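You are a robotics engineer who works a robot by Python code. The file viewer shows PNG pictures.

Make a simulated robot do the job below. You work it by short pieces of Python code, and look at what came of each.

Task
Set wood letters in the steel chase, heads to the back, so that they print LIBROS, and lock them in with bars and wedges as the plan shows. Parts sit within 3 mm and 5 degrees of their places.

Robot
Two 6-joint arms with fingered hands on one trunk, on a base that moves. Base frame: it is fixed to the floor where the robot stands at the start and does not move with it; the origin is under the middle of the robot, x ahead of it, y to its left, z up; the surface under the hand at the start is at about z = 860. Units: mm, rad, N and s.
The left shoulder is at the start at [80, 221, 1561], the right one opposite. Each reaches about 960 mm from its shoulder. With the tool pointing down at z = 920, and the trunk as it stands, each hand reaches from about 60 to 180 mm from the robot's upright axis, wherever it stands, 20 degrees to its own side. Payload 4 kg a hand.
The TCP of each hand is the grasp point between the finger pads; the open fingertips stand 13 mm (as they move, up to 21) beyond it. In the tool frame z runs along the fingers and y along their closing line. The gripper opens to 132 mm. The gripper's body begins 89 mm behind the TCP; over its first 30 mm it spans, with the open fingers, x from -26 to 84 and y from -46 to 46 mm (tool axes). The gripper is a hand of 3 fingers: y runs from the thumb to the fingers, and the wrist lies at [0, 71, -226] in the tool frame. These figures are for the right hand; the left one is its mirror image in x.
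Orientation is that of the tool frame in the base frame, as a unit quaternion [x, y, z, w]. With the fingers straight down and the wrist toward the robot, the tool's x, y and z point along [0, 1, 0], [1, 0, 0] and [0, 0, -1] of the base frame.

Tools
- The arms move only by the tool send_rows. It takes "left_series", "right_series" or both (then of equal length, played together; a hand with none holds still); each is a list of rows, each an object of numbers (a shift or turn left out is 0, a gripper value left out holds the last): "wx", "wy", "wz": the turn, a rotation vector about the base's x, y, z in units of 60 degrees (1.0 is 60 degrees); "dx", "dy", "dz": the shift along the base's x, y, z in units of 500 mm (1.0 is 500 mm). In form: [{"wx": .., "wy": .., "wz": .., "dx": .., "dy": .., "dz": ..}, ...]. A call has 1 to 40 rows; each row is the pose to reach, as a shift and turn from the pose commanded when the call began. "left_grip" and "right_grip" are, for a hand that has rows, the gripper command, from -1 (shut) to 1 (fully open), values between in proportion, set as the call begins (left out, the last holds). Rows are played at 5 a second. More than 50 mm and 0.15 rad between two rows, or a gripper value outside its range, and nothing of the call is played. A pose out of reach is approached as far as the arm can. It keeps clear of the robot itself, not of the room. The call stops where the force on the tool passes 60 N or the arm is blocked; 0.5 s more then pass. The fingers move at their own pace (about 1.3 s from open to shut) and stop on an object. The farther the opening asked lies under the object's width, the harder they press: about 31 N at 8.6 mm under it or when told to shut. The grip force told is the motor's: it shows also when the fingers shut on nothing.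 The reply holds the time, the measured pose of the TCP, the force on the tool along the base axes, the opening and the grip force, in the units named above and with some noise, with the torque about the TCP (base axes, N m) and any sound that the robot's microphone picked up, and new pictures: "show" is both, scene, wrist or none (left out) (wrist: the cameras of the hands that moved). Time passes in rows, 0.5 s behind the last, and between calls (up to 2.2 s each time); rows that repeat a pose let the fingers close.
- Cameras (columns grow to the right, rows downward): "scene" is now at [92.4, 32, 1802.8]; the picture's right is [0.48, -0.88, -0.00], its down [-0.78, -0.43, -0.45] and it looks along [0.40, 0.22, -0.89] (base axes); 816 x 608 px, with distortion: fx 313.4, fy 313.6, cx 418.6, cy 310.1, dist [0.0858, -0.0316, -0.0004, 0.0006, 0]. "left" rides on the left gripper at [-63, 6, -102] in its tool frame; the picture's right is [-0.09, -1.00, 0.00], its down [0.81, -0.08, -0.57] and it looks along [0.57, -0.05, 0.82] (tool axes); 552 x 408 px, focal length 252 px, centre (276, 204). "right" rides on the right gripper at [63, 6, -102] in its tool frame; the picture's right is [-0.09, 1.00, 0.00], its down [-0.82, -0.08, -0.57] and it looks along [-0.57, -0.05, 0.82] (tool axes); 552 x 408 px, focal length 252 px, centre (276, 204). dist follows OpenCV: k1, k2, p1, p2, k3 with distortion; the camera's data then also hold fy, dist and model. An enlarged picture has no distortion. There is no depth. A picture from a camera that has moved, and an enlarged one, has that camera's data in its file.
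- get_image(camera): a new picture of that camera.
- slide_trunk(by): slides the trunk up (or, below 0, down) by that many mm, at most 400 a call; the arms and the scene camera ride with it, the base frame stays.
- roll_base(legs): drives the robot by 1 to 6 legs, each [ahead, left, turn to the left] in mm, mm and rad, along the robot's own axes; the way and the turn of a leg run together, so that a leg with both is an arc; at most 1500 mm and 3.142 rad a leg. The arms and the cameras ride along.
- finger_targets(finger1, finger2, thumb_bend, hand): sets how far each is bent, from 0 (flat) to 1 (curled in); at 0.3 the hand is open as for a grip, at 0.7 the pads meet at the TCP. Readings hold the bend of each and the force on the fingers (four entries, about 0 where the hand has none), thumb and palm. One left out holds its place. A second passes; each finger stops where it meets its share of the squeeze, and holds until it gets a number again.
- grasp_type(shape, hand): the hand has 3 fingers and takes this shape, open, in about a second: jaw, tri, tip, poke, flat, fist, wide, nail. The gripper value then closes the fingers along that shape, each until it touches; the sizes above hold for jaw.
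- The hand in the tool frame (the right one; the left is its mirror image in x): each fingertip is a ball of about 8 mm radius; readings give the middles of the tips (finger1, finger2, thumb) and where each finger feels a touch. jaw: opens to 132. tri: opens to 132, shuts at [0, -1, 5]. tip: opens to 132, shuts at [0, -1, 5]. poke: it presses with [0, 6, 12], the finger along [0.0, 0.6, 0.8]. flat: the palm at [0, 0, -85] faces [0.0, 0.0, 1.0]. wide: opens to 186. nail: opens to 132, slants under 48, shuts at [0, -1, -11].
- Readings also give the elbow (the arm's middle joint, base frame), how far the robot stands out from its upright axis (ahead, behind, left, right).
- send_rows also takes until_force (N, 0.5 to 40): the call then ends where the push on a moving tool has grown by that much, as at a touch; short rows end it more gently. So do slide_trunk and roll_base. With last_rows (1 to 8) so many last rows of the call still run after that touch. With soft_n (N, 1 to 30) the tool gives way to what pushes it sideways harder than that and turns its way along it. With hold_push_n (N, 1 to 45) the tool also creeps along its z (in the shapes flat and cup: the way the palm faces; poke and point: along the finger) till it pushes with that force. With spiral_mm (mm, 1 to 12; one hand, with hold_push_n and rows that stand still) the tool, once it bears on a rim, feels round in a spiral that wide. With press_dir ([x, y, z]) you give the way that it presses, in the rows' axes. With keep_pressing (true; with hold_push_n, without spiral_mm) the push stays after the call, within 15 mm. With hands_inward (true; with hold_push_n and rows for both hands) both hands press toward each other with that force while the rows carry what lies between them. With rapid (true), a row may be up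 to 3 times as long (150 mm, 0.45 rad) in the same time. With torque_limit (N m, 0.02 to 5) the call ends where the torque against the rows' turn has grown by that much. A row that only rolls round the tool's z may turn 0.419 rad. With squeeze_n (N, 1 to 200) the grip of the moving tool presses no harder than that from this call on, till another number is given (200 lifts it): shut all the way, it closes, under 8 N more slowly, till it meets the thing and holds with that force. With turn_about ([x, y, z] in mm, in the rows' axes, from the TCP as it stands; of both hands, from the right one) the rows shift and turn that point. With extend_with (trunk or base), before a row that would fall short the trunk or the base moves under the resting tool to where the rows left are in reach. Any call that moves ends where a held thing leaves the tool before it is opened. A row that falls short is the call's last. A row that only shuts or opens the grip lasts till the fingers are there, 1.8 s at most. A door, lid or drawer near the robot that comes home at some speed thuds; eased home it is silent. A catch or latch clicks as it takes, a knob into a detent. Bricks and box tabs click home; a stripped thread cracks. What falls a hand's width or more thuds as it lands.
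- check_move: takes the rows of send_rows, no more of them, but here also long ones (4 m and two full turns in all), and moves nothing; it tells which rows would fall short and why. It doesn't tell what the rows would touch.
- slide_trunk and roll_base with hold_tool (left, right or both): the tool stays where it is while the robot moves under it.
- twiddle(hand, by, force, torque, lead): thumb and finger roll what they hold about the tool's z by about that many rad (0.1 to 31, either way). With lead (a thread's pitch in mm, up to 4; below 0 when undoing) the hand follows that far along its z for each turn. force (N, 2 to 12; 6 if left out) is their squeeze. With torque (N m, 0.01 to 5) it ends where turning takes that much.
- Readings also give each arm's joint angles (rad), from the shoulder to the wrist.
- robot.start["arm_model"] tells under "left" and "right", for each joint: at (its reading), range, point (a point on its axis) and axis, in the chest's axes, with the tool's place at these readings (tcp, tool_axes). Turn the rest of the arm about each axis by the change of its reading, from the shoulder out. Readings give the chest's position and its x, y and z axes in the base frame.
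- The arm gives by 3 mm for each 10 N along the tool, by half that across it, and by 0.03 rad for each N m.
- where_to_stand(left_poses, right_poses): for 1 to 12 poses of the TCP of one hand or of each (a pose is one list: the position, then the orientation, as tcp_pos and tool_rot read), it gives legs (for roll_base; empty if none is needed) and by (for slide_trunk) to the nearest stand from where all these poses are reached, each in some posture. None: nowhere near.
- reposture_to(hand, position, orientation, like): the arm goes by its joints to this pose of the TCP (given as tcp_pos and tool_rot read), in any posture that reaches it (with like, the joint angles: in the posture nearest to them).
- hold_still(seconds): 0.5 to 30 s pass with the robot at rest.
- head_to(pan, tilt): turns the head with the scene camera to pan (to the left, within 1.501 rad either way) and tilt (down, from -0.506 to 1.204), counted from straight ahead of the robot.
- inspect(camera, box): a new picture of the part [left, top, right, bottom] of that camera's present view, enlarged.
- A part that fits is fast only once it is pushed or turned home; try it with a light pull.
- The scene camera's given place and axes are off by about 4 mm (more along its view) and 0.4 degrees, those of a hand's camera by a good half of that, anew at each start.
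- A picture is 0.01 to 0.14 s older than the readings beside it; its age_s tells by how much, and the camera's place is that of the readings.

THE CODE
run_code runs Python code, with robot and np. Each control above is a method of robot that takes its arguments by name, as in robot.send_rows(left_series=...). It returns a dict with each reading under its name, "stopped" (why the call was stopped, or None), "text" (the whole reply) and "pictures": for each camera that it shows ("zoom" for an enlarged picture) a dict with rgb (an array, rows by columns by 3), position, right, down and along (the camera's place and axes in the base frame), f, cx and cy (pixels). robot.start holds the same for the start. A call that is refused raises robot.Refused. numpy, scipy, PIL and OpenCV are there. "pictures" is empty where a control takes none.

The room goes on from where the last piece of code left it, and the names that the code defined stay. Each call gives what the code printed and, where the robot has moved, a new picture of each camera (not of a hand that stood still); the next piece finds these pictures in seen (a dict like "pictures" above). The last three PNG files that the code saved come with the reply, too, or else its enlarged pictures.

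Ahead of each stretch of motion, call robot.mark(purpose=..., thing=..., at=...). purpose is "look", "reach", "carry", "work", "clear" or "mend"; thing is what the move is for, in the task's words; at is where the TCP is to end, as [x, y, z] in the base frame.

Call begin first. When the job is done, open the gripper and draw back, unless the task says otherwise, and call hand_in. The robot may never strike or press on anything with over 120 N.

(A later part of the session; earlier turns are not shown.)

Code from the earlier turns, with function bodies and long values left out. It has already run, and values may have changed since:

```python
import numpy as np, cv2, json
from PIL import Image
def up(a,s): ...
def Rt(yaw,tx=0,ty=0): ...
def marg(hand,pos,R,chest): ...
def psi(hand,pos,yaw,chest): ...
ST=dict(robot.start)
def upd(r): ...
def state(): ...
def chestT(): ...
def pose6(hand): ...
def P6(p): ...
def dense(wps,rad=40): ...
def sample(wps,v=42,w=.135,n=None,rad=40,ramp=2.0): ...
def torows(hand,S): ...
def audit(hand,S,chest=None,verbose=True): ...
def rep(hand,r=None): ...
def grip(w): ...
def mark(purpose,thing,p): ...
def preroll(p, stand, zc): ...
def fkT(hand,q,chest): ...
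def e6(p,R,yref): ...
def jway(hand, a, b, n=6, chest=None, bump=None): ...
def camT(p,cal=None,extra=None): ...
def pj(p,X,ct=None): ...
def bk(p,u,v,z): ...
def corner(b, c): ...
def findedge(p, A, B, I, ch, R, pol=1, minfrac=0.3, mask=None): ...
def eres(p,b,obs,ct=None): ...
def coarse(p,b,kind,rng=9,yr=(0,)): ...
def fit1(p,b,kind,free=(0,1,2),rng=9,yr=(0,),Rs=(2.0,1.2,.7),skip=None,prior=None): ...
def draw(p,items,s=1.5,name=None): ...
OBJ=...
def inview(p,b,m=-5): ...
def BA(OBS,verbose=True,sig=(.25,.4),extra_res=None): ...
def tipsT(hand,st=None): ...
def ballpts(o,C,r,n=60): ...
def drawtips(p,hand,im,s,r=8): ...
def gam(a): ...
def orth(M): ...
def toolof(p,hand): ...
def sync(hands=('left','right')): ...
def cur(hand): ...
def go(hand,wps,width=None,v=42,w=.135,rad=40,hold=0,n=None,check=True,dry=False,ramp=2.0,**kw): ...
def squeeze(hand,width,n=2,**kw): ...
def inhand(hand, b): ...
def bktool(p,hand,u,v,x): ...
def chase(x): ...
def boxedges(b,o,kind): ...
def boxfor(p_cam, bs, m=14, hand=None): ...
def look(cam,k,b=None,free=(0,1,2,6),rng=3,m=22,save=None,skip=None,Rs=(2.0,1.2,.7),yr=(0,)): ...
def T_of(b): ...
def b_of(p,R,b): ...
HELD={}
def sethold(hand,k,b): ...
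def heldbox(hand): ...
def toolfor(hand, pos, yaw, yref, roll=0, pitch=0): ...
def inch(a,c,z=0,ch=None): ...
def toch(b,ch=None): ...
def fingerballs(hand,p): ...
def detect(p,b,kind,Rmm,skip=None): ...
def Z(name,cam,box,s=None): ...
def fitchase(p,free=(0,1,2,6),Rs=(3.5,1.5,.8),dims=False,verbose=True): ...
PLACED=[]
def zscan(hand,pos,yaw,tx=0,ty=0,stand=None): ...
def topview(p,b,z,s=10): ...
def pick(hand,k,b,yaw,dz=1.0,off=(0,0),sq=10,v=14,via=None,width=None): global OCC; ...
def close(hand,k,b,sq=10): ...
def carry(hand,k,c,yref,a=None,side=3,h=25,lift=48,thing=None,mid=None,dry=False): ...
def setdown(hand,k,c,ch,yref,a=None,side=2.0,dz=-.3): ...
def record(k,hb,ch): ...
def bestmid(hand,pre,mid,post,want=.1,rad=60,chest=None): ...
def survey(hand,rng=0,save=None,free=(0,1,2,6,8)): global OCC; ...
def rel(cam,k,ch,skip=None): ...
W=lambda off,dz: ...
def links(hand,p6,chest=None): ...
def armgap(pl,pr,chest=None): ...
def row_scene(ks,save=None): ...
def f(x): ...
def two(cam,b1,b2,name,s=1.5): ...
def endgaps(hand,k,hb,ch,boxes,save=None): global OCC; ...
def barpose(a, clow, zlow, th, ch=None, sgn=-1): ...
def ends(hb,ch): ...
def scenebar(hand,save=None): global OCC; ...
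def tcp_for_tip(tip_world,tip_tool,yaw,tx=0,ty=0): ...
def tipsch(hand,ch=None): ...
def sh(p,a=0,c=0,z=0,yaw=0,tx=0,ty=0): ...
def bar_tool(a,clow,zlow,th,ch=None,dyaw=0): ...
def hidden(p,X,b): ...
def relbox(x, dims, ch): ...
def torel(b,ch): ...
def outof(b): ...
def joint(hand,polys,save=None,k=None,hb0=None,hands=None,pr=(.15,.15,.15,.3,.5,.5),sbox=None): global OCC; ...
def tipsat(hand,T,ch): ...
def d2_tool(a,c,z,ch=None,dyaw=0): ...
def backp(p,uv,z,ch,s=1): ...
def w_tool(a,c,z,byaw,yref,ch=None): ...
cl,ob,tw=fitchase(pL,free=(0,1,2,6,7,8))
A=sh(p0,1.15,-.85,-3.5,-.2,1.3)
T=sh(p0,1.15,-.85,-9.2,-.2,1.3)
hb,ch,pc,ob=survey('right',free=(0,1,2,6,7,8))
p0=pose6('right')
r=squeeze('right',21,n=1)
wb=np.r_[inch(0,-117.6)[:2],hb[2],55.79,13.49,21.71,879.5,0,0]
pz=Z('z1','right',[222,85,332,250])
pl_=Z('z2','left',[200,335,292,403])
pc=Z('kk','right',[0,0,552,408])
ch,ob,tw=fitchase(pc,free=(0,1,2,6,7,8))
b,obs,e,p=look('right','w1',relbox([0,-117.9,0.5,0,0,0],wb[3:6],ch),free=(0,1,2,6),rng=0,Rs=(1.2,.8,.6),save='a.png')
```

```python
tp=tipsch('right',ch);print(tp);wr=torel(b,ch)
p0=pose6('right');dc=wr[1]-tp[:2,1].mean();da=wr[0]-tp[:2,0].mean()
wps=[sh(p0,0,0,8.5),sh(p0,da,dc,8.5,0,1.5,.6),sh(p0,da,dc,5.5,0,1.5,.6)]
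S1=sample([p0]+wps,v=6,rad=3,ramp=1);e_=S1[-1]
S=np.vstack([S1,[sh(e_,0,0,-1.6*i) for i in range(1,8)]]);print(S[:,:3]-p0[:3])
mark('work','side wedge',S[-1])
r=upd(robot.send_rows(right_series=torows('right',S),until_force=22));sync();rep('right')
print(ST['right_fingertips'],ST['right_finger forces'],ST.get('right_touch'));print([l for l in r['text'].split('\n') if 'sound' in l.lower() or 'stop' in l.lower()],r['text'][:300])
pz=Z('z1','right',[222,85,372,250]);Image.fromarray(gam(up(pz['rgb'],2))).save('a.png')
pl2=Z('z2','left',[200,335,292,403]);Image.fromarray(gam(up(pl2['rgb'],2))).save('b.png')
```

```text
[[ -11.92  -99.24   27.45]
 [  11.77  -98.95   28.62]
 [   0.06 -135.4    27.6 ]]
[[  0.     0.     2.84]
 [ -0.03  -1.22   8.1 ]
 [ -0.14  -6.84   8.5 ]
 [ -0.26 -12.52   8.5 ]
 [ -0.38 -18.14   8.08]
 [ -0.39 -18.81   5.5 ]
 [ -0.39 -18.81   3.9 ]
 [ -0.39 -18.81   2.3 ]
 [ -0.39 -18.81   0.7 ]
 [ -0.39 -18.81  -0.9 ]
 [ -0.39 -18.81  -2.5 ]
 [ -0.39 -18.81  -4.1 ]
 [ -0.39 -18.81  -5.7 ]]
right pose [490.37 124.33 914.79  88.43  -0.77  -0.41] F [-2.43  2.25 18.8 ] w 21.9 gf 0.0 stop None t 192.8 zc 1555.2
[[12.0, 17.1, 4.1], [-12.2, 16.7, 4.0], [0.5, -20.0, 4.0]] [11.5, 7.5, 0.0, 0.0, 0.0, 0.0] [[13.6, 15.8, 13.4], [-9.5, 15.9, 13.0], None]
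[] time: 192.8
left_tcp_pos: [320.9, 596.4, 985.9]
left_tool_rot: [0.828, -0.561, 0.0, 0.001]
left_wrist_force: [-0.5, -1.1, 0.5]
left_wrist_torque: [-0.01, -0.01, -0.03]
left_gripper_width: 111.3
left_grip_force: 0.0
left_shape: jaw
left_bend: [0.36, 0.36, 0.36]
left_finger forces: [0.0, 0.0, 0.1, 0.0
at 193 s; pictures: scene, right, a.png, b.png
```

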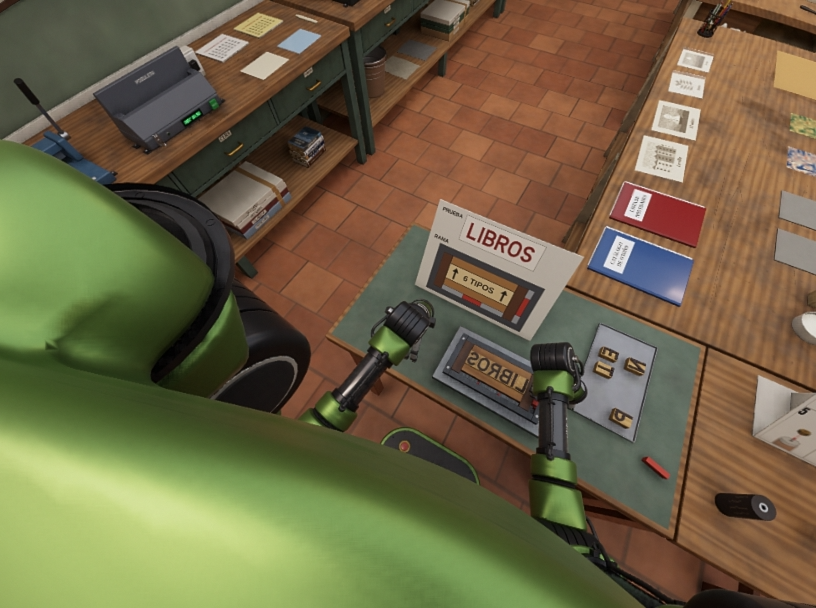

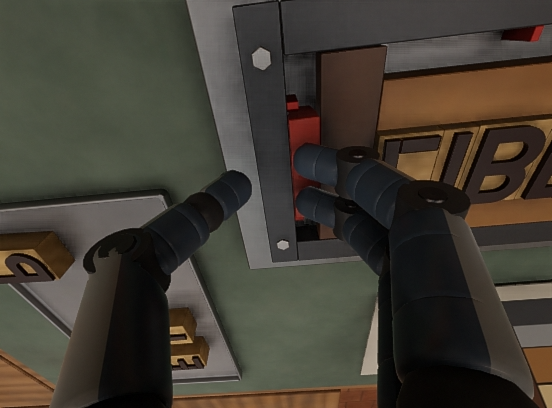

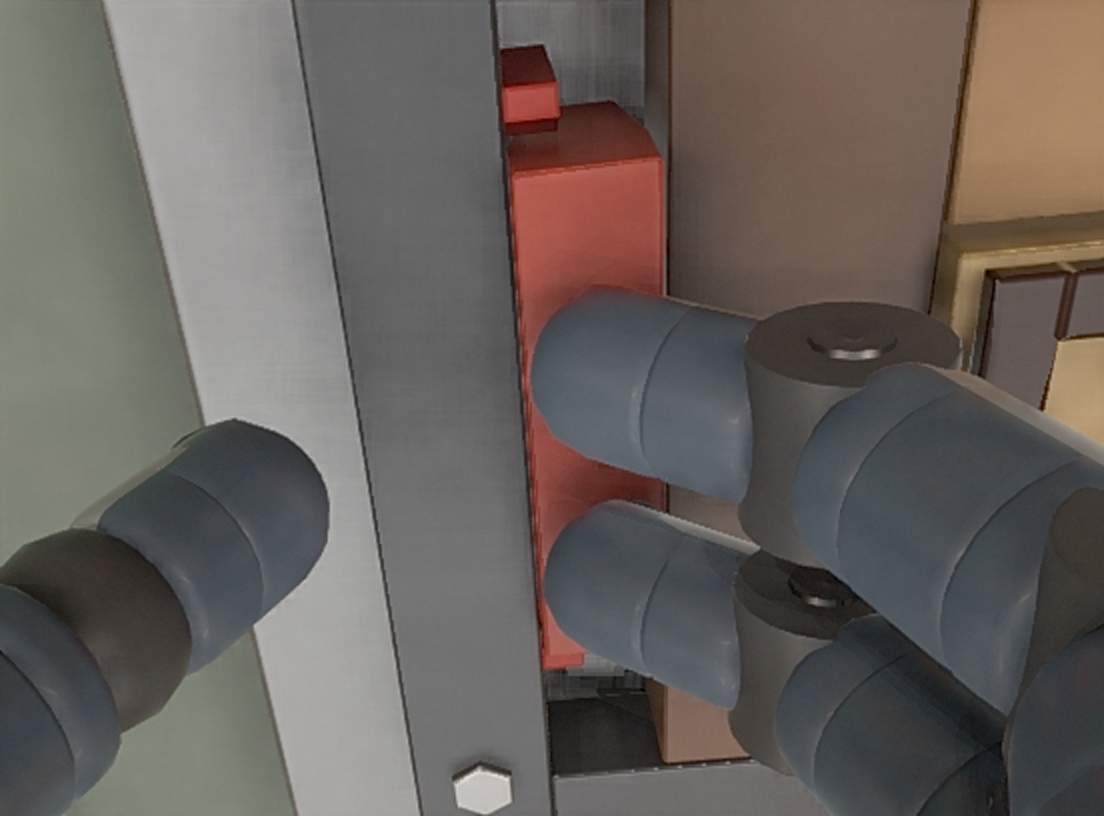

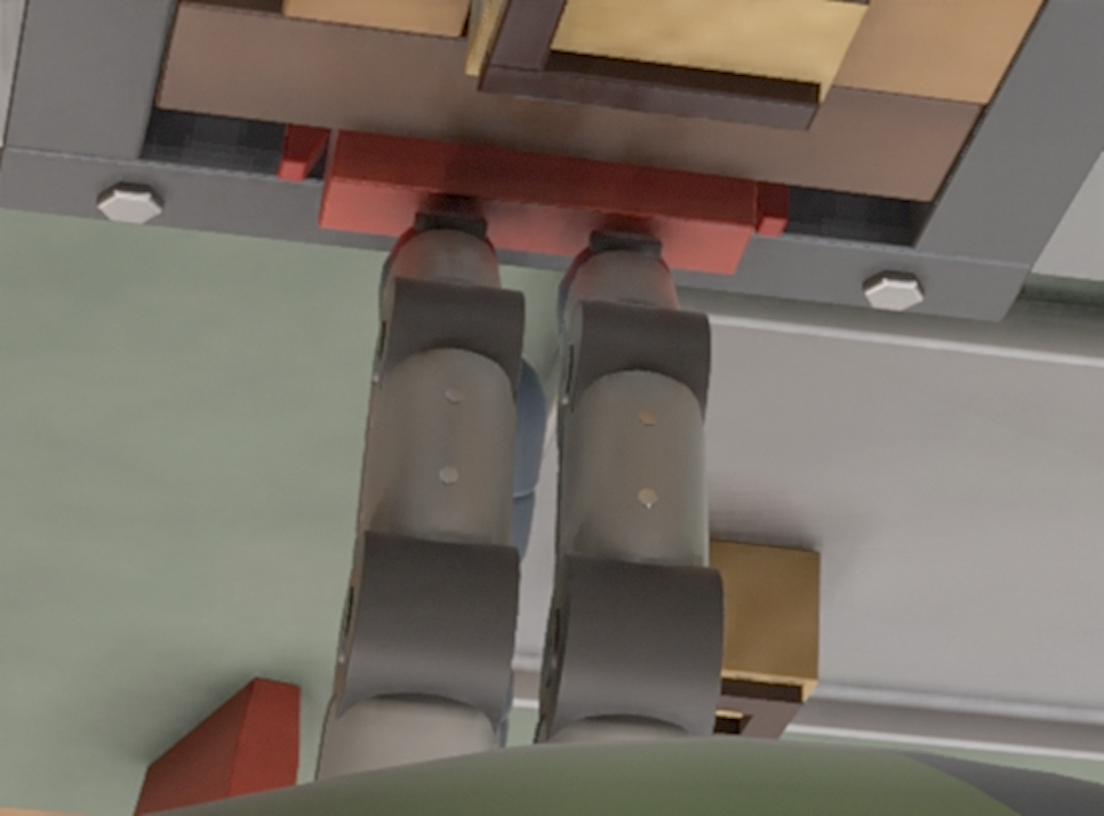

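```python
print([k for k in r.keys()])
def backc(p,uv,c,ch,s=1):
    o,R=camT(p);uv=(np.atleast_2d(np.array(uv,float))+.5)/s-.5;d=np.c_[(uv[:,0]-p['cx'])/p['f'],(uv[:,1]-p['cy'])/p['f'],np.ones(len(uv))]@R
    P,Rc=T_of(ch);o2=Rc.T@(o-P);d2=d@Rc;return o2+d2*((c-o2[1])/d2[:,1])[:,None]
c0=np.r_[OBJ['in'][:6],879.5,0,0]
# hover picture (same zoom box, camera all but unmoved): stop top far corner as the reference
print('hover ref',backc(pl2,[(272,179),(777,240)],-124.9,c0,2))
print('hover tip',backc(pl2,[(317,183),(738,235)],-111.3,c0,2))
print('hover top near',backc(pl2,[(288,354),(732,406)],-110.0,c0,2),'far',backc(pl2,[(278,394)],-123.35,c0,2))
print('now ref',backc(pl2,[(279,177),(783,237)],-124.9,c0,2))
print('right cam top edge',backp(pz,[(512,176),(664,157)],21.5,fitchase(Z('kk','right',[0,0,552,408]),free=(0,1,2,6,7,8))[0],2))
print('now top far',backc(pl2,[(319,227),(735,274)],-124.3,c0,2),'near',backc(pl2,[(325,178),(751,226)],-110.9,c0,2))
pz3=Z('z3','right',[270,100,330,145]);Image.fromarray(gam(up(pz3['rgb'],2))).save('a.png')
```

```text
['stopped', 'text', 'time', 'left_tcp_pos', 'left_tool_rot', 'left_wrist_force', 'left_wrist_torque', 'left_gripper_width', 'left_grip_force', 'left_shape', 'left_bend', 'left_finger forces', 'left_fingertips', 'left_joint angles', 'left_elbow', 'right_tcp_pos', 'right_tool_rot', 'right_wrist_force', 'right_wrist_torque', 'right_gripper_width', 'right_grip_force', 'right_shape', 'right_bend', 'right_finger forces', 'right_fingertips', 'right_touch', 'right_joint angles', 'right_elbow', "right joints allow a turn about the tool's z of", 'trunk travel left (down, up)', 'robot x, y, heading', 'stands out', 'chest position', 'chest axes', 'head pan, tilt', 'heard', 'pictures']
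hover ref [[ -35.77 -124.9    14.3 ]
 [  32.75 -124.9    14.63]]
hover tip [[ -30.69 -111.3    20.29]
 [  24.66 -111.3    20.69]]
hover top near [[ -31.16 -110.     40.88]
 [  24.55 -110.     41.36]] far [[ -30.82 -123.35   40.12]]
now ref [[ -34.9  -124.9    13.95]
 [  33.56 -124.9    14.16]]
chase [494.   258.84  -1.34 104.7  250.7   15.4  880.52  -0.03   0.15] {'in': 2, 'out': 3} e 0.44
right cam top edge [[ -28.04 -125.25   21.5 ]
 [ -28.32 -111.79   21.5 ]]
now top far [[ -28.75 -124.3    19.79]
 [  27.03 -124.3    19.75]] near [[ -29.8  -110.9    19.76]
 [  26.27 -110.9    19.59]]
at 193 s; pictures: a.png
```

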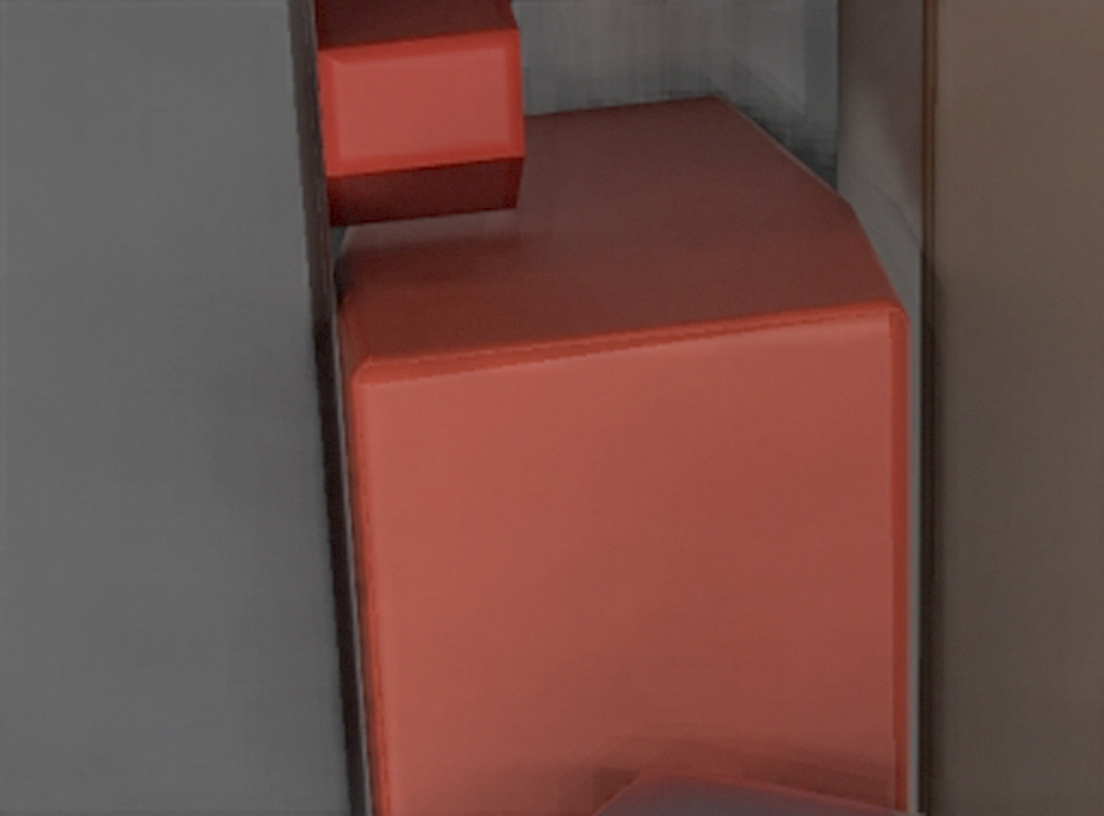

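```python
print(r['heard']);print(r['text'][-300:])
```

```text
snap
]
trunk travel left (down, up): [-807.0, 33.0]
robot x, y, heading: [-1.2, 319.1, 0.245]
stands out: [461.0, 290.0, 306.0, 309.0]
chest position: [-3.2, 320.8, 1555.2]
chest axes: [[0.9698, 0.2438, 0.0004], [-0.2438, 0.9698, -0.001], [-0.0006, 0.0009, 1.0]]
head pan, tilt: [0.501, 1.098]
heard: snap
at 193 s; pictures: none, as the robot has not moved
```

```python
_rep0=rep if '_rep0' not in globals() else _rep0
_upd0=upd if '_upd0' not in globals() else _upd0
def upd(r):
    if r.get('heard'): print('HEARD:',r['heard'])
    return _upd0(r)
OBJ['w1']=np.r_[inch(0,-118.3)[:2],-1.17,55.79,13.49,21.2,879.];PLACED.append('w1');HELD.pop('right',None)
OCC=[];b2,obs,e,p=look('scene','w2',free=(0,1,2),rng=3)
p0=pose6('right');mark('clear','side wedge',sh(p0,0,0,26))
r=upd(robot.slide_trunk(by=31));sync();rep('right');print(r['trunk travel left (down, up)'])
c=corner(OBJ['w2'],(0,0,1))[0];p0=pose6('right')
for tx in (0,-3,-6): print(tx,[round(marg('right',c+[0,0,h],Rt(-17.4,tx),chestT())[0],2) for h in (0,22,40)])
```

```text
look scene w2 [ 471.07 -176.9    72.63   55.79   13.49   21.71  859.5 ] 4 e 0.41
right pose [487.62 123.9  939.16  88.41  -0.17  -0.07] F [-0.05  0.63  0.3 ] w 21.4 gf 0.0 stop None t 193.8 zc 1584.7
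[-838.0, 2.0]
0 [np.float64(0.09), np.float64(0.0), np.float64(-0.06)]
-3 [np.float64(0.1), np.float64(0.03), np.float64(-0.03)]
-6 [np.float64(0.13), np.float64(0.05), np.float64(-0.01)]
at 194 s; pictures: scene, right, left, 793_zoom.png
```

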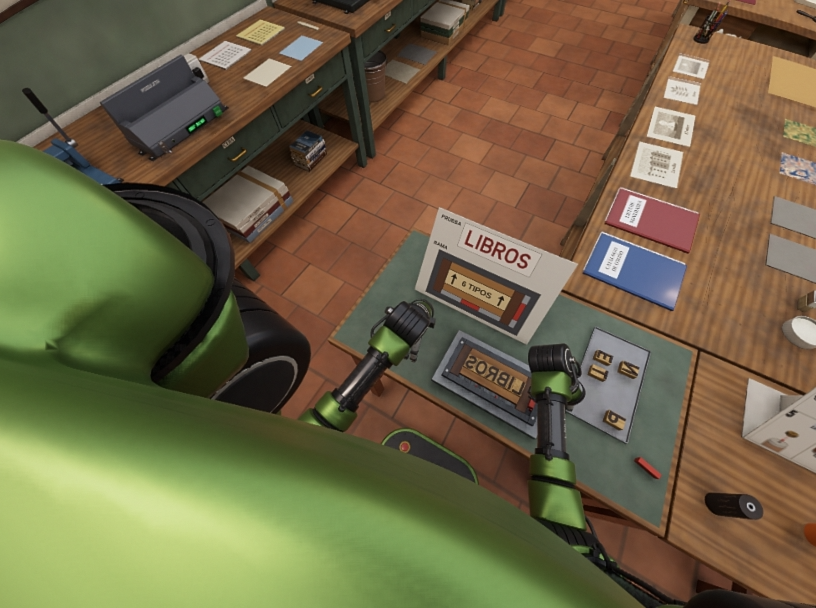

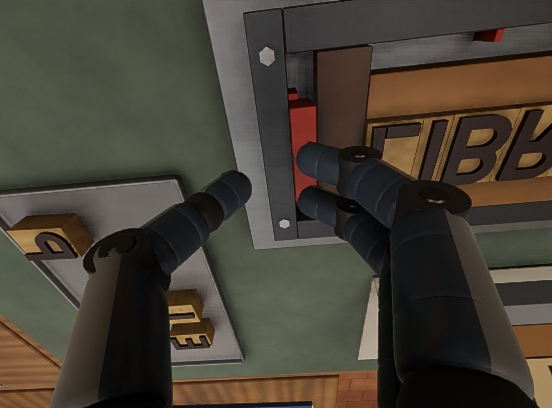

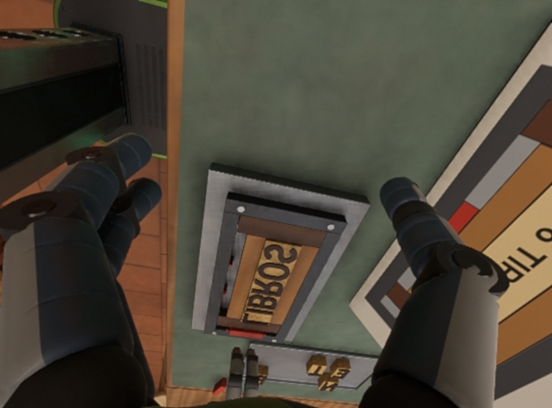

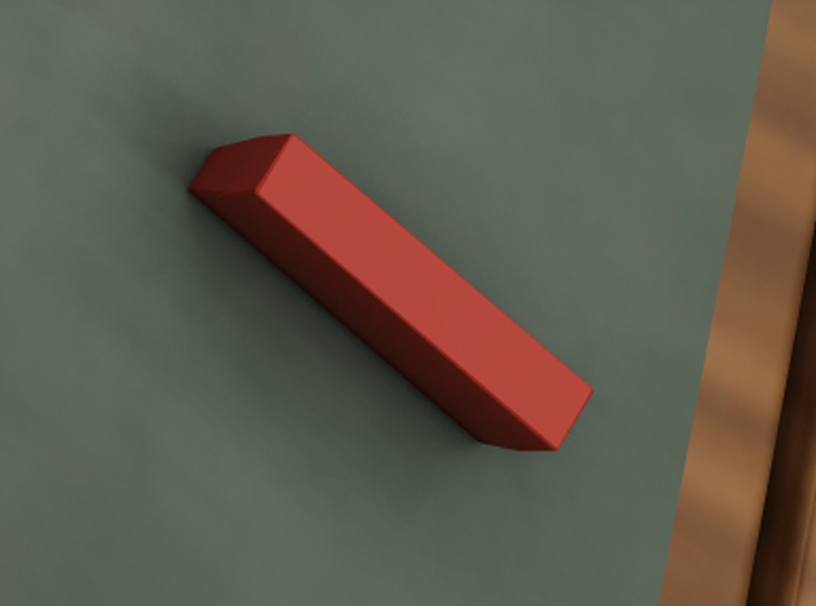

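```python
OBJ['w2'][:3]=(OBJ['w2'][:3]+b2[:3])/2;c=corner(OBJ['w2'],(0,0,1))[0];yw=OBJ['w2'][2]-90
H=(c[0],c[1],c[2]+24,yw+3,-9,0)
mid=bestmid('right',[],(478,-70,934,22,-8,0),[H],want=.12,rad=60)
wps=[mid,H]
S=go('right',wps,dry=True,rad=60)
print(S)
```

```text
mid [478. -70. 934.  22. -33. -12.] margin 0.12
right 17 rows; margins [0.25 0.25 0.26 0.28 0.3  0.33 0.36 0.39 0.43 0.44 0.42 0.37 0.28 0.2  0.13 0.1  0.09] 
  max dq [0.09 0.09 0.   0.12 0.05 0.08 0.08] q end [ 0.66  0.2   0.    1.22 -0.22 -1.92 -0.43]
min margin 0.09 every row is in reach
[[ 487.37  118.94  939.02   86.71   -1.01   -0.37]
 [ 486.64  104.1   938.63   81.63   -3.52   -1.29]
 [ 485.66   84.45  938.11   74.9    -6.85   -2.49]
 [ 484.69   64.95  937.59   68.22  -10.15   -3.69]
 [ 483.73   45.61  937.07   61.6   -13.42   -4.88]
 [ 482.78   26.4   936.56   55.02  -16.68   -6.07]
 [ 481.84    7.33  936.06   48.49  -19.91   -7.24]
 [ 480.9   -11.61  935.55   42.    -23.11   -8.41]
 [ 479.93  -30.87  934.86   35.41  -26.08   -9.46]
 [ 478.81  -51.97  933.22   28.19  -27.9    -9.99]
 [ 477.53  -74.82  930.28   20.4   -27.97   -9.72]
 [ 476.15  -97.91  925.99   12.54  -25.91   -8.5 ]
 [ 474.81 -119.06  920.83    5.36  -22.03   -6.51]
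 [ 473.52 -138.82  915.53   -1.34  -17.61   -4.3 ]
 [ 472.26 -158.22  910.33   -7.93  -13.27   -2.13]
 [ 471.33 -172.56  906.48  -12.79  -10.06   -0.53]
 [ 471.02 -177.3   905.21  -14.4    -9.      0.  ]]
at 194 s; pictures: scene
```

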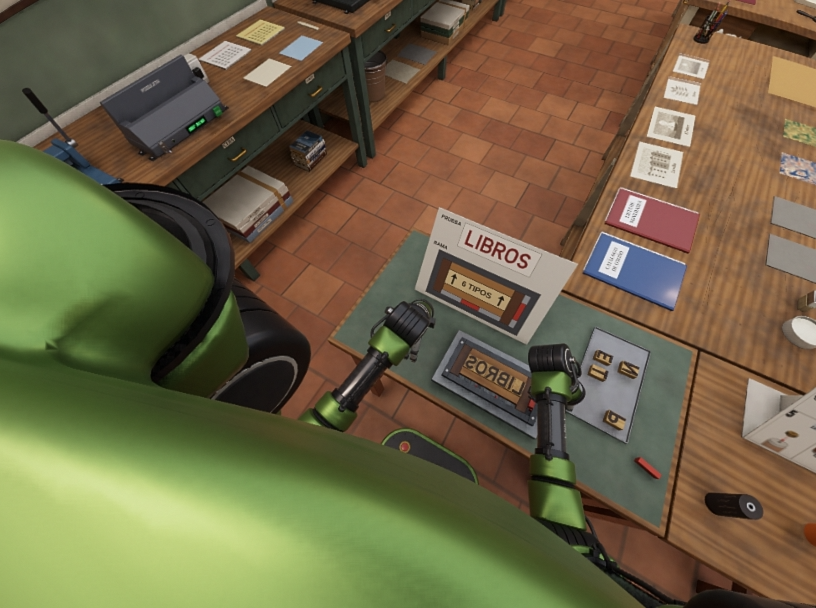

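```python
wps=[(478,-70,930,24,-13,-3),H]
S=sample([pose6('right')]+wps,rad=60);ms,_=audit('right',S,verbose=False);print(ms)
assert ms.min()>.06
mark('reach','front wedge',c)
go('right',wps,rad=60,width=34)
OCC=[];b2,obs,e,p=look('right','w2',rng=4,save='a.png');print(inhand('right',b2))
row=row_scene(['S','O','R','B','I','L','d1','l1','l2','d2','w1'],save='b.png')
```

```text
[0.24 0.23 0.21 0.2  0.19 0.18 0.17 0.17 0.16 0.15 0.13 0.11 0.1  0.09 0.09 0.09]
right pose [ 471.48 -178.52  902.17  -14.19   -9.21   -0.01] F [-0.15  0.65 -0.2 ] w 33.3 gf 0.0 stop None t 197.6 zc 1585.3
look right w2 [ 472.59 -177.68   72.66   55.79   13.49   21.71  858.15] 3 e 0.73
(array([ 1.1 , -2.71, 22.16]), array([1.  , 0.05, 0.01]), array([-0.  ,  0.16, -0.99]))
chase [492.02 260.41  -1.21 105.08 251.89  15.66 879.     0.     0.  ] {'in': 5, 'out': 5} e 0.35
  S [ 6.54 82.25 -0.27] 3 e 0.06
  O [ 6.62 47.84 -0.31] 3 e 0.05
  R [ 6.29 13.81  0.05] 0 e 9.00
  B [  6.32 -20.49  -0.04] 0 e 9.00
  I [  7.29 -45.69   0.56] 0 e 9.00
  L [  7.13 -69.08  -0.16] 3 e 0.09
  d1 [  0.58 112.4    0.05] 3 e 0.50
  l1 [ 40.49   7.84 -89.99] 0 e 9.00
  l2 [-27.59   7.83  89.77] 3 e 0.58
  d2 [ -0.04 -97.65  -0.3 ] 5 e 0.53
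  w1 [   0.02 -118.94    0.15] 4 e 0.49
at 198 s; pictures: scene, right, a.png, b.png
```

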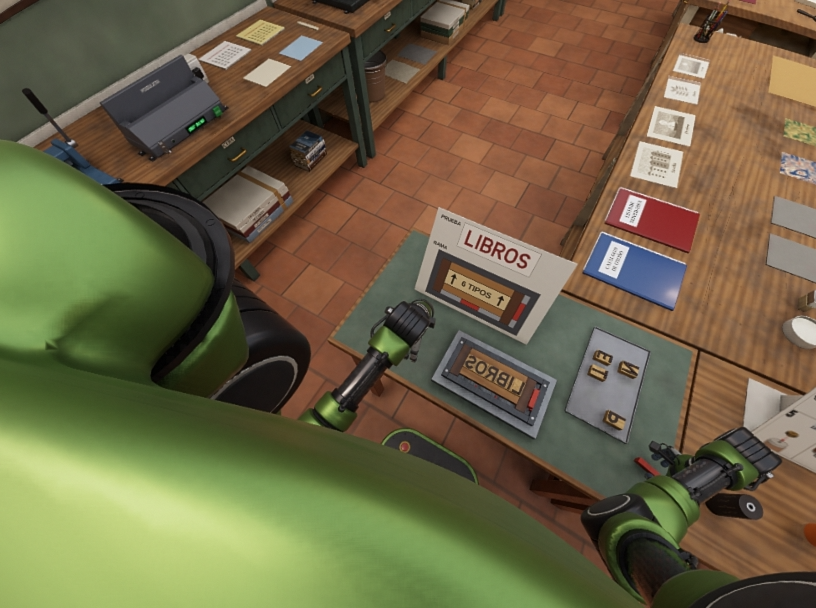

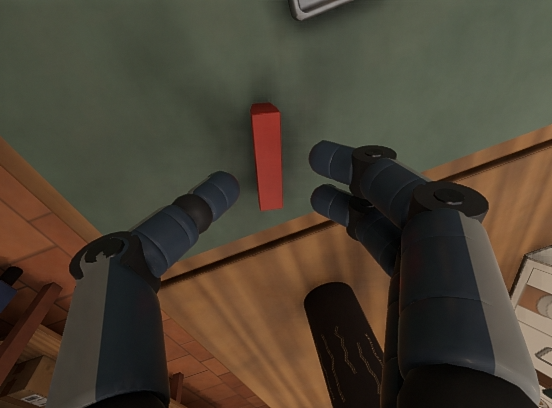

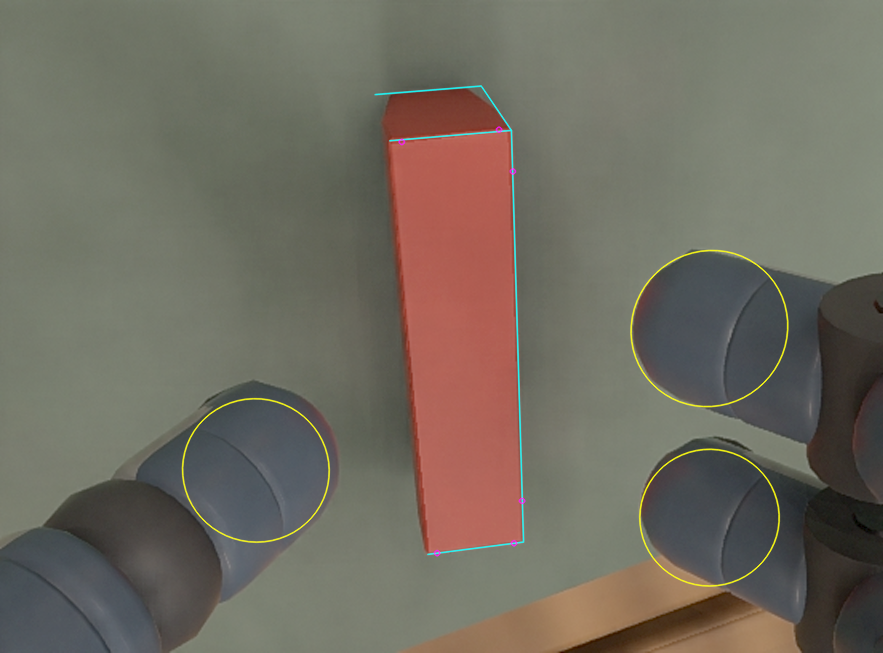

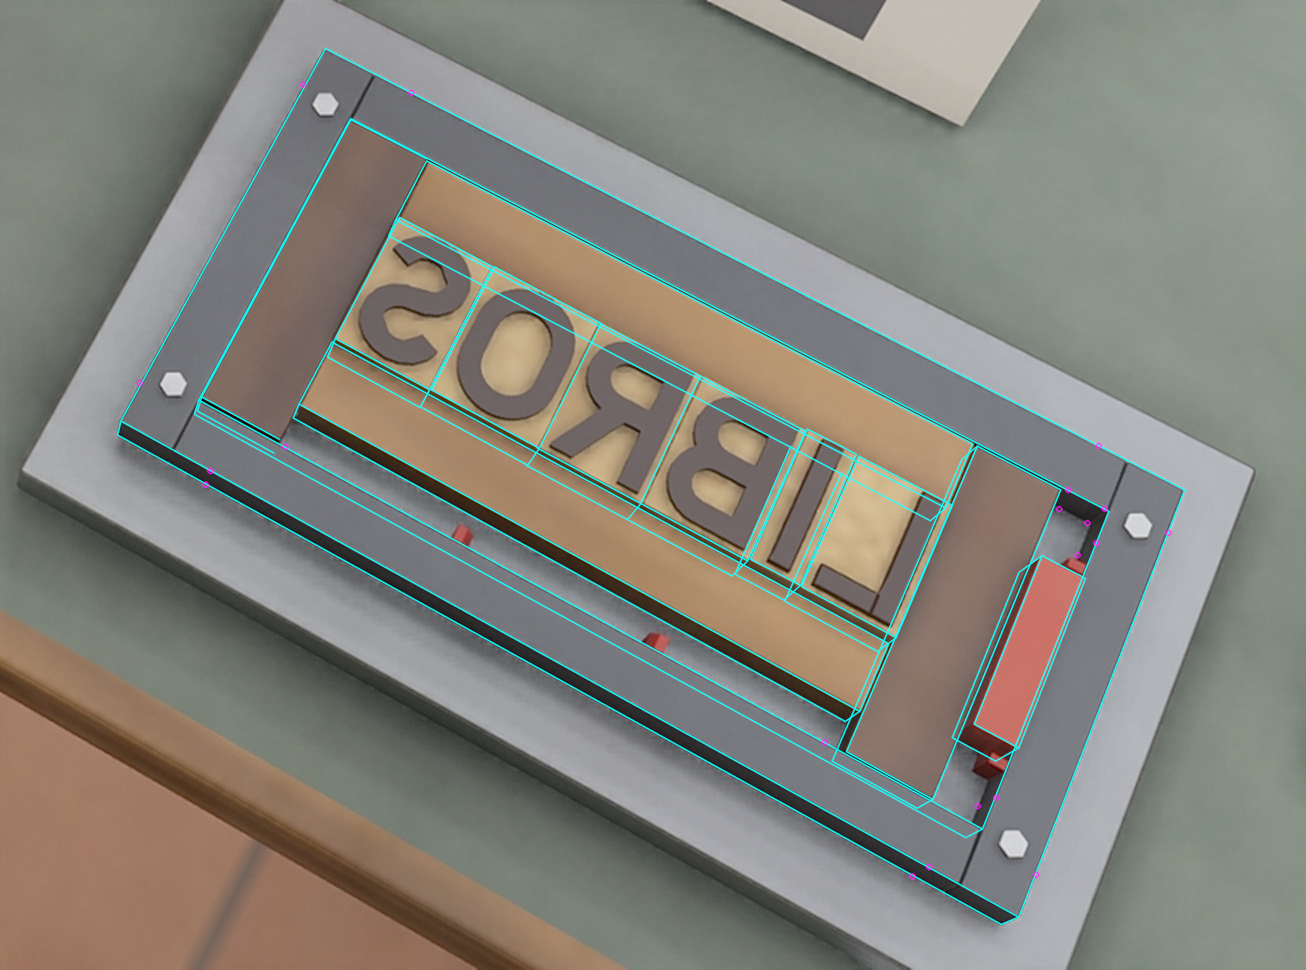

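```python
for k in ['S','O','L','d1','l2','d2','w1']:
    v=row[k];OBJ[k][:2]=inch(v[0],v[1])[:2]
ct=corner(b2,(0,0,1))[0];yw=b2[2]-90
T=np.r_[ct+[0,0,.2]-Rt(yw,-2.5)@np.array([0,-.5,0]),yw,-2.5,0]
go('right',[T],v=9,w=.04)
OCC=[];b3,obs,e,p=look('right','w2',b2,rng=0,save='a.png');print(inhand('right',b3),ST['right_finger forces'])
```

```text
right pose [ 473.76 -177.12  881.29  -17.2    -2.23    0.14] F [0.22 0.46 0.  ] w 33.3 gf 0.1 stop None t 199.2 zc 1585.3
look right w2 [ 471.75 -177.22   72.45   55.79   13.49   21.71  859.42] 4 e 0.34
(array([-0.69, -1.9 ,  0.09]), array([1.  , 0.01, 0.  ]), array([ 0.  ,  0.04, -1.  ])) [0.0, 0.0, 0.0, 0.0, 0.0, 0.0]
at 199 s; pictures: scene, right, a.png
```

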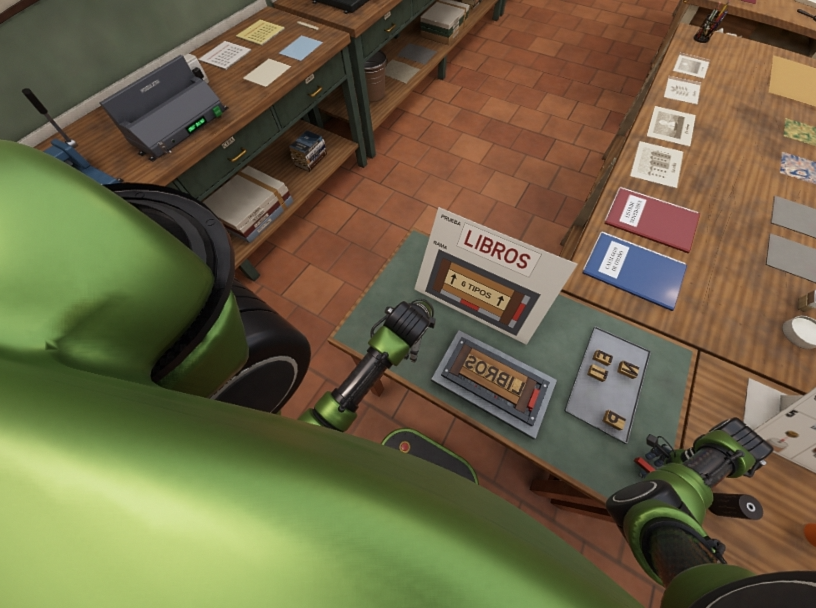

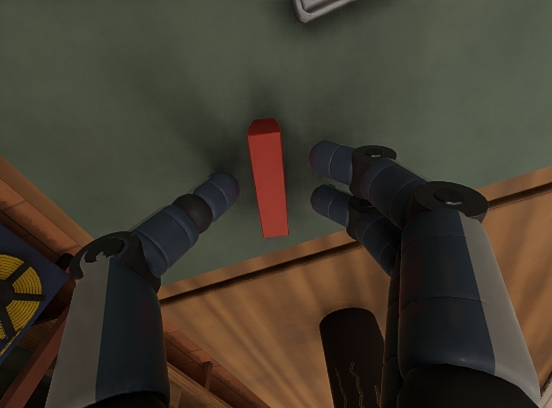

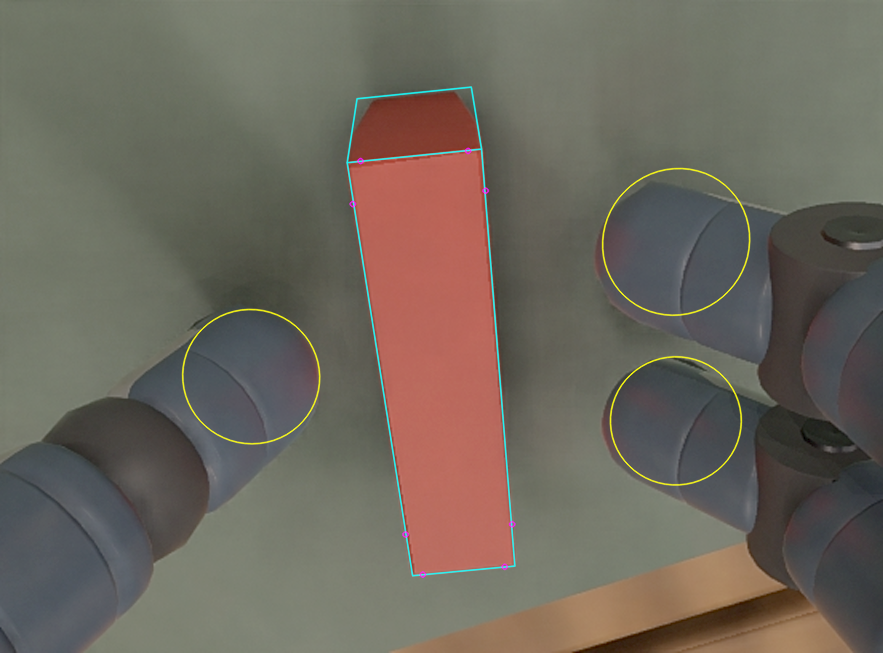

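```python
b4=close('right','w2',b3,sq=12)
p0=pose6('right');TR=w_tool(-45.6,9,22,90,178.8);print(TR,p0)
wps=[sh(p0,0,0,16,1,-5,0),(p0[0]-2,p0[1]+70,930,25,-12,0),(TR[0]+4,TR[1]-60,955,160,-4,0),(TR[0],TR[1],TR[2]+14,*TR[3:]),TR]
S=sample([p0]+wps,rad=35);ms,_=audit('right',S,verbose=True);pl=pose6('left');print([armgap(pl,s)[0] for s in S[-5:]]);print(S)
```

```text
right pose [ 473.58 -177.08  881.2   -17.23   -2.19    0.13] F [ 0.   0.  -0.4] w 10.5 gf 11.6 stop None t 200.9 zc 1585.2
  tips [[12.1, 13.1, 4.6], [-11.5, 13.4, 4.1], [0.0, -13.3, 3.3]] forces [5.4, 5.4, 0.1, 0.0, 10.9, 0.0]
  touch [[11.6, 7.5, 4.8], [-12.1, 6.9, 4.1], [0.3, -7.1, 4.8]]
look right w2 [ 472.47 -176.77   72.83   55.79   13.49   21.71  861.34    5.01   -0.97] 4 e 0.47
  held (array([-0.39,  0.82, -1.72]), array([ 1.  , -0.  , -0.01]), array([-0.01,  0.13, -0.99]))
[447.5  270.14 920.89 178.82  -7.2   -0.85] [ 473.58 -177.08  881.2   -17.23   -2.19    0.13]
right 28 rows; margins [0.09 0.09 0.09 0.11 0.13 0.15 0.18 0.2  0.23 0.26 0.29 0.32 0.36 0.39 0.43 0.46 0.5  0.54 0.58 0.62 0.66 0.7  0.71 0.72 0.74 0.67 0.6  0.61] 
  max dq [0.06 0.07 0.   0.14 0.06 0.05 0.11] q end [-0.61 -0.18  0.    1.7  -0.37 -1.06 -2.39]
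[271, 258, 244, 233, 233]
[[ 473.58 -177.08  887.27  -16.85   -4.09    0.13]
 [ 473.39 -170.46  898.89  -12.41   -7.2     0.12]
 [ 473.02 -157.68  906.29   -4.8    -8.52    0.09]
 [ 472.65 -144.63  912.41    2.89   -9.42    0.07]
 [ 472.28 -131.58  918.52   10.57  -10.32    0.04]
 [ 471.85 -118.18  924.33   18.27  -11.12    0.02]
 [ 471.18 -103.17  928.7    25.99  -11.51    0.01]
 [ 470.26  -86.46  931.5    33.73  -11.45    0.  ]
 [ 469.13  -68.44  933.05   41.45  -11.03    0.  ]
 [ 467.98  -50.3   934.48   49.17  -10.57    0.  ]
 [ 466.83  -32.16  935.9    56.89  -10.11    0.  ]
 [ 465.69  -14.02  937.33   64.6    -9.65    0.  ]
 [ 464.54    4.12  938.76   72.32   -9.2     0.  ]
 [ 463.39   22.26  940.19   80.04   -8.74    0.  ]
 [ 462.24   40.4   941.62   87.76   -8.28    0.  ]
 [ 461.09   58.54  943.05   95.48   -7.82    0.  ]
 [ 459.95   76.68  944.48  103.2    -7.37    0.  ]
 [ 458.8    94.82  945.91  110.92   -6.91    0.  ]
 [ 457.65  112.96  947.34  118.64   -6.45    0.  ]
 [ 456.5   131.1   948.77  126.36   -5.99    0.  ]
 [ 455.35  149.24  950.2   134.08   -5.54    0.  ]
 [ 454.21  167.38  951.63  141.8    -5.08    0.  ]
 [ 453.06  185.54  953.03  149.52   -4.63   -0.  ]
 [ 451.81  204.94  952.63  157.25   -4.5    -0.07]
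 [ 450.4   226.55  948.9   164.98   -4.99   -0.25]
 [ 448.81  250.48  941.22  172.65   -6.15   -0.57]
 [ 447.59  268.78  931.    178.39   -7.13   -0.83]
 [ 447.5   270.14  920.89  178.82   -7.2    -0.85]]
at 201 s; pictures: scene, right, a.png
```

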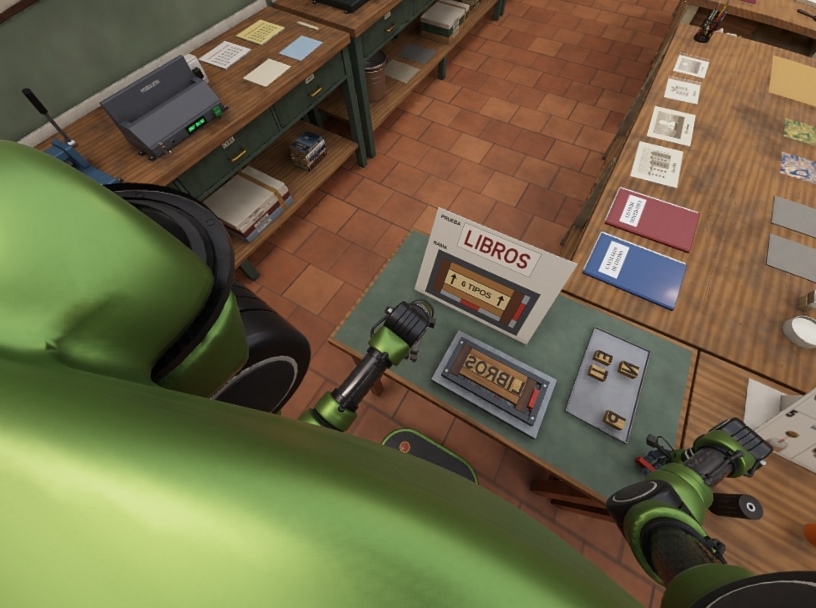

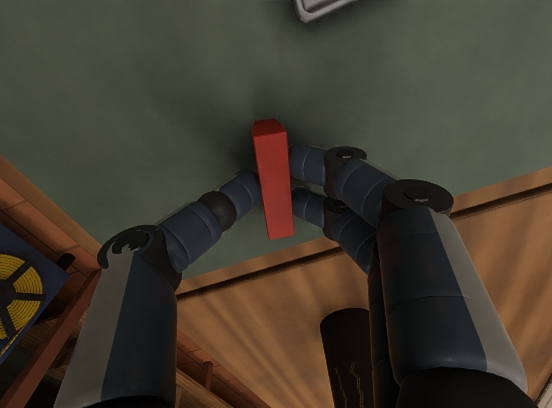

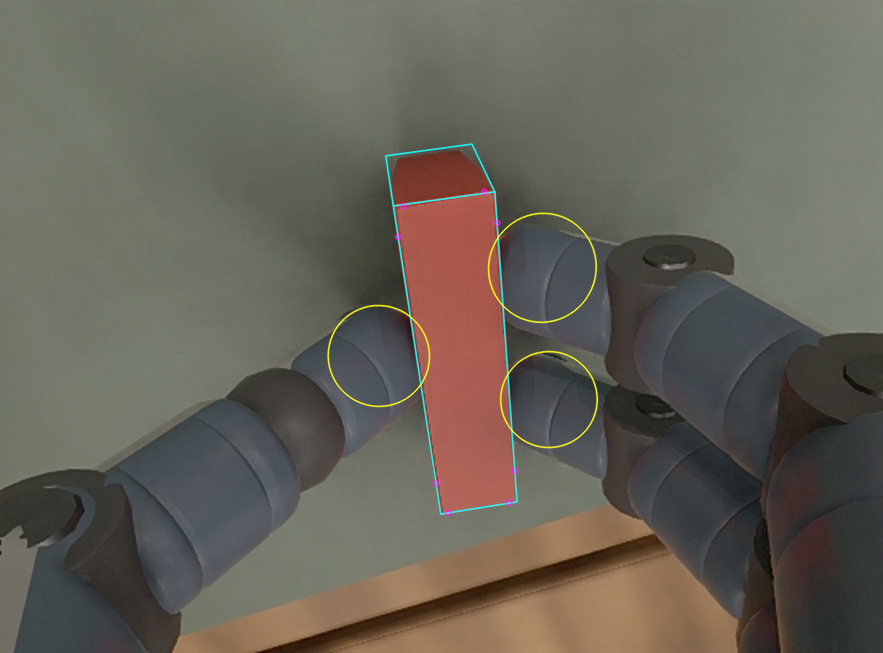

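```python
TR=np.r_[TR[0]+.5,TR[1],TR[2]+.5,TR[3],-4.8,TR[5]]
wps=[sh(p0,0,0,18,1,-5,0),(p0[0]-2,p0[1]+70,930,25,-10,0),(TR[0]+4,TR[1]-60,953,160,-5,0),(TR[0],TR[1],TR[2]+14,*TR[3:]),TR]
mark('carry','front wedge',sh(TR,0,0,-11))
go('right',wps,rad=35,w=.145)
hb,ch,pc,ob=survey('right',save='c.png',free=(0,1,2,6,7,8))
pz=Z('z1','right',[222,85,312,150]);Image.fromarray(gam(draw(pz,[(hb,None)],2.2))).save('a.png')
pl_=Z('z2','left',[185,250,275,340]);Image.fromarray(gam(up(pl_['rgb'],2))).save('b.png')
```

```text
right pose [449.88 269.31 923.27 178.68  -5.13  -1.25] F [ 0.41 -0.41  0.7 ] w 10.5 gf 11.6 stop None t 207.4 zc 1585.4
look right w2 [450.   269.84 -91.31  55.79  13.49  21.71 903.5    1.49   1.02] 4 e 0.07
  (kept earlier hold)
chase [493.17 258.18  -1.2  104.7  250.7   15.4  881.24   0.1    0.04] {'in': 2, 'out': 3} e 0.36
in chase [-43.39  10.72  22.14  89.86] tilt [2.07 0.4 ] in hand [-0.39  0.82 -1.72]
at 207 s; pictures: scene, right, c.png, a.png, b.png
```

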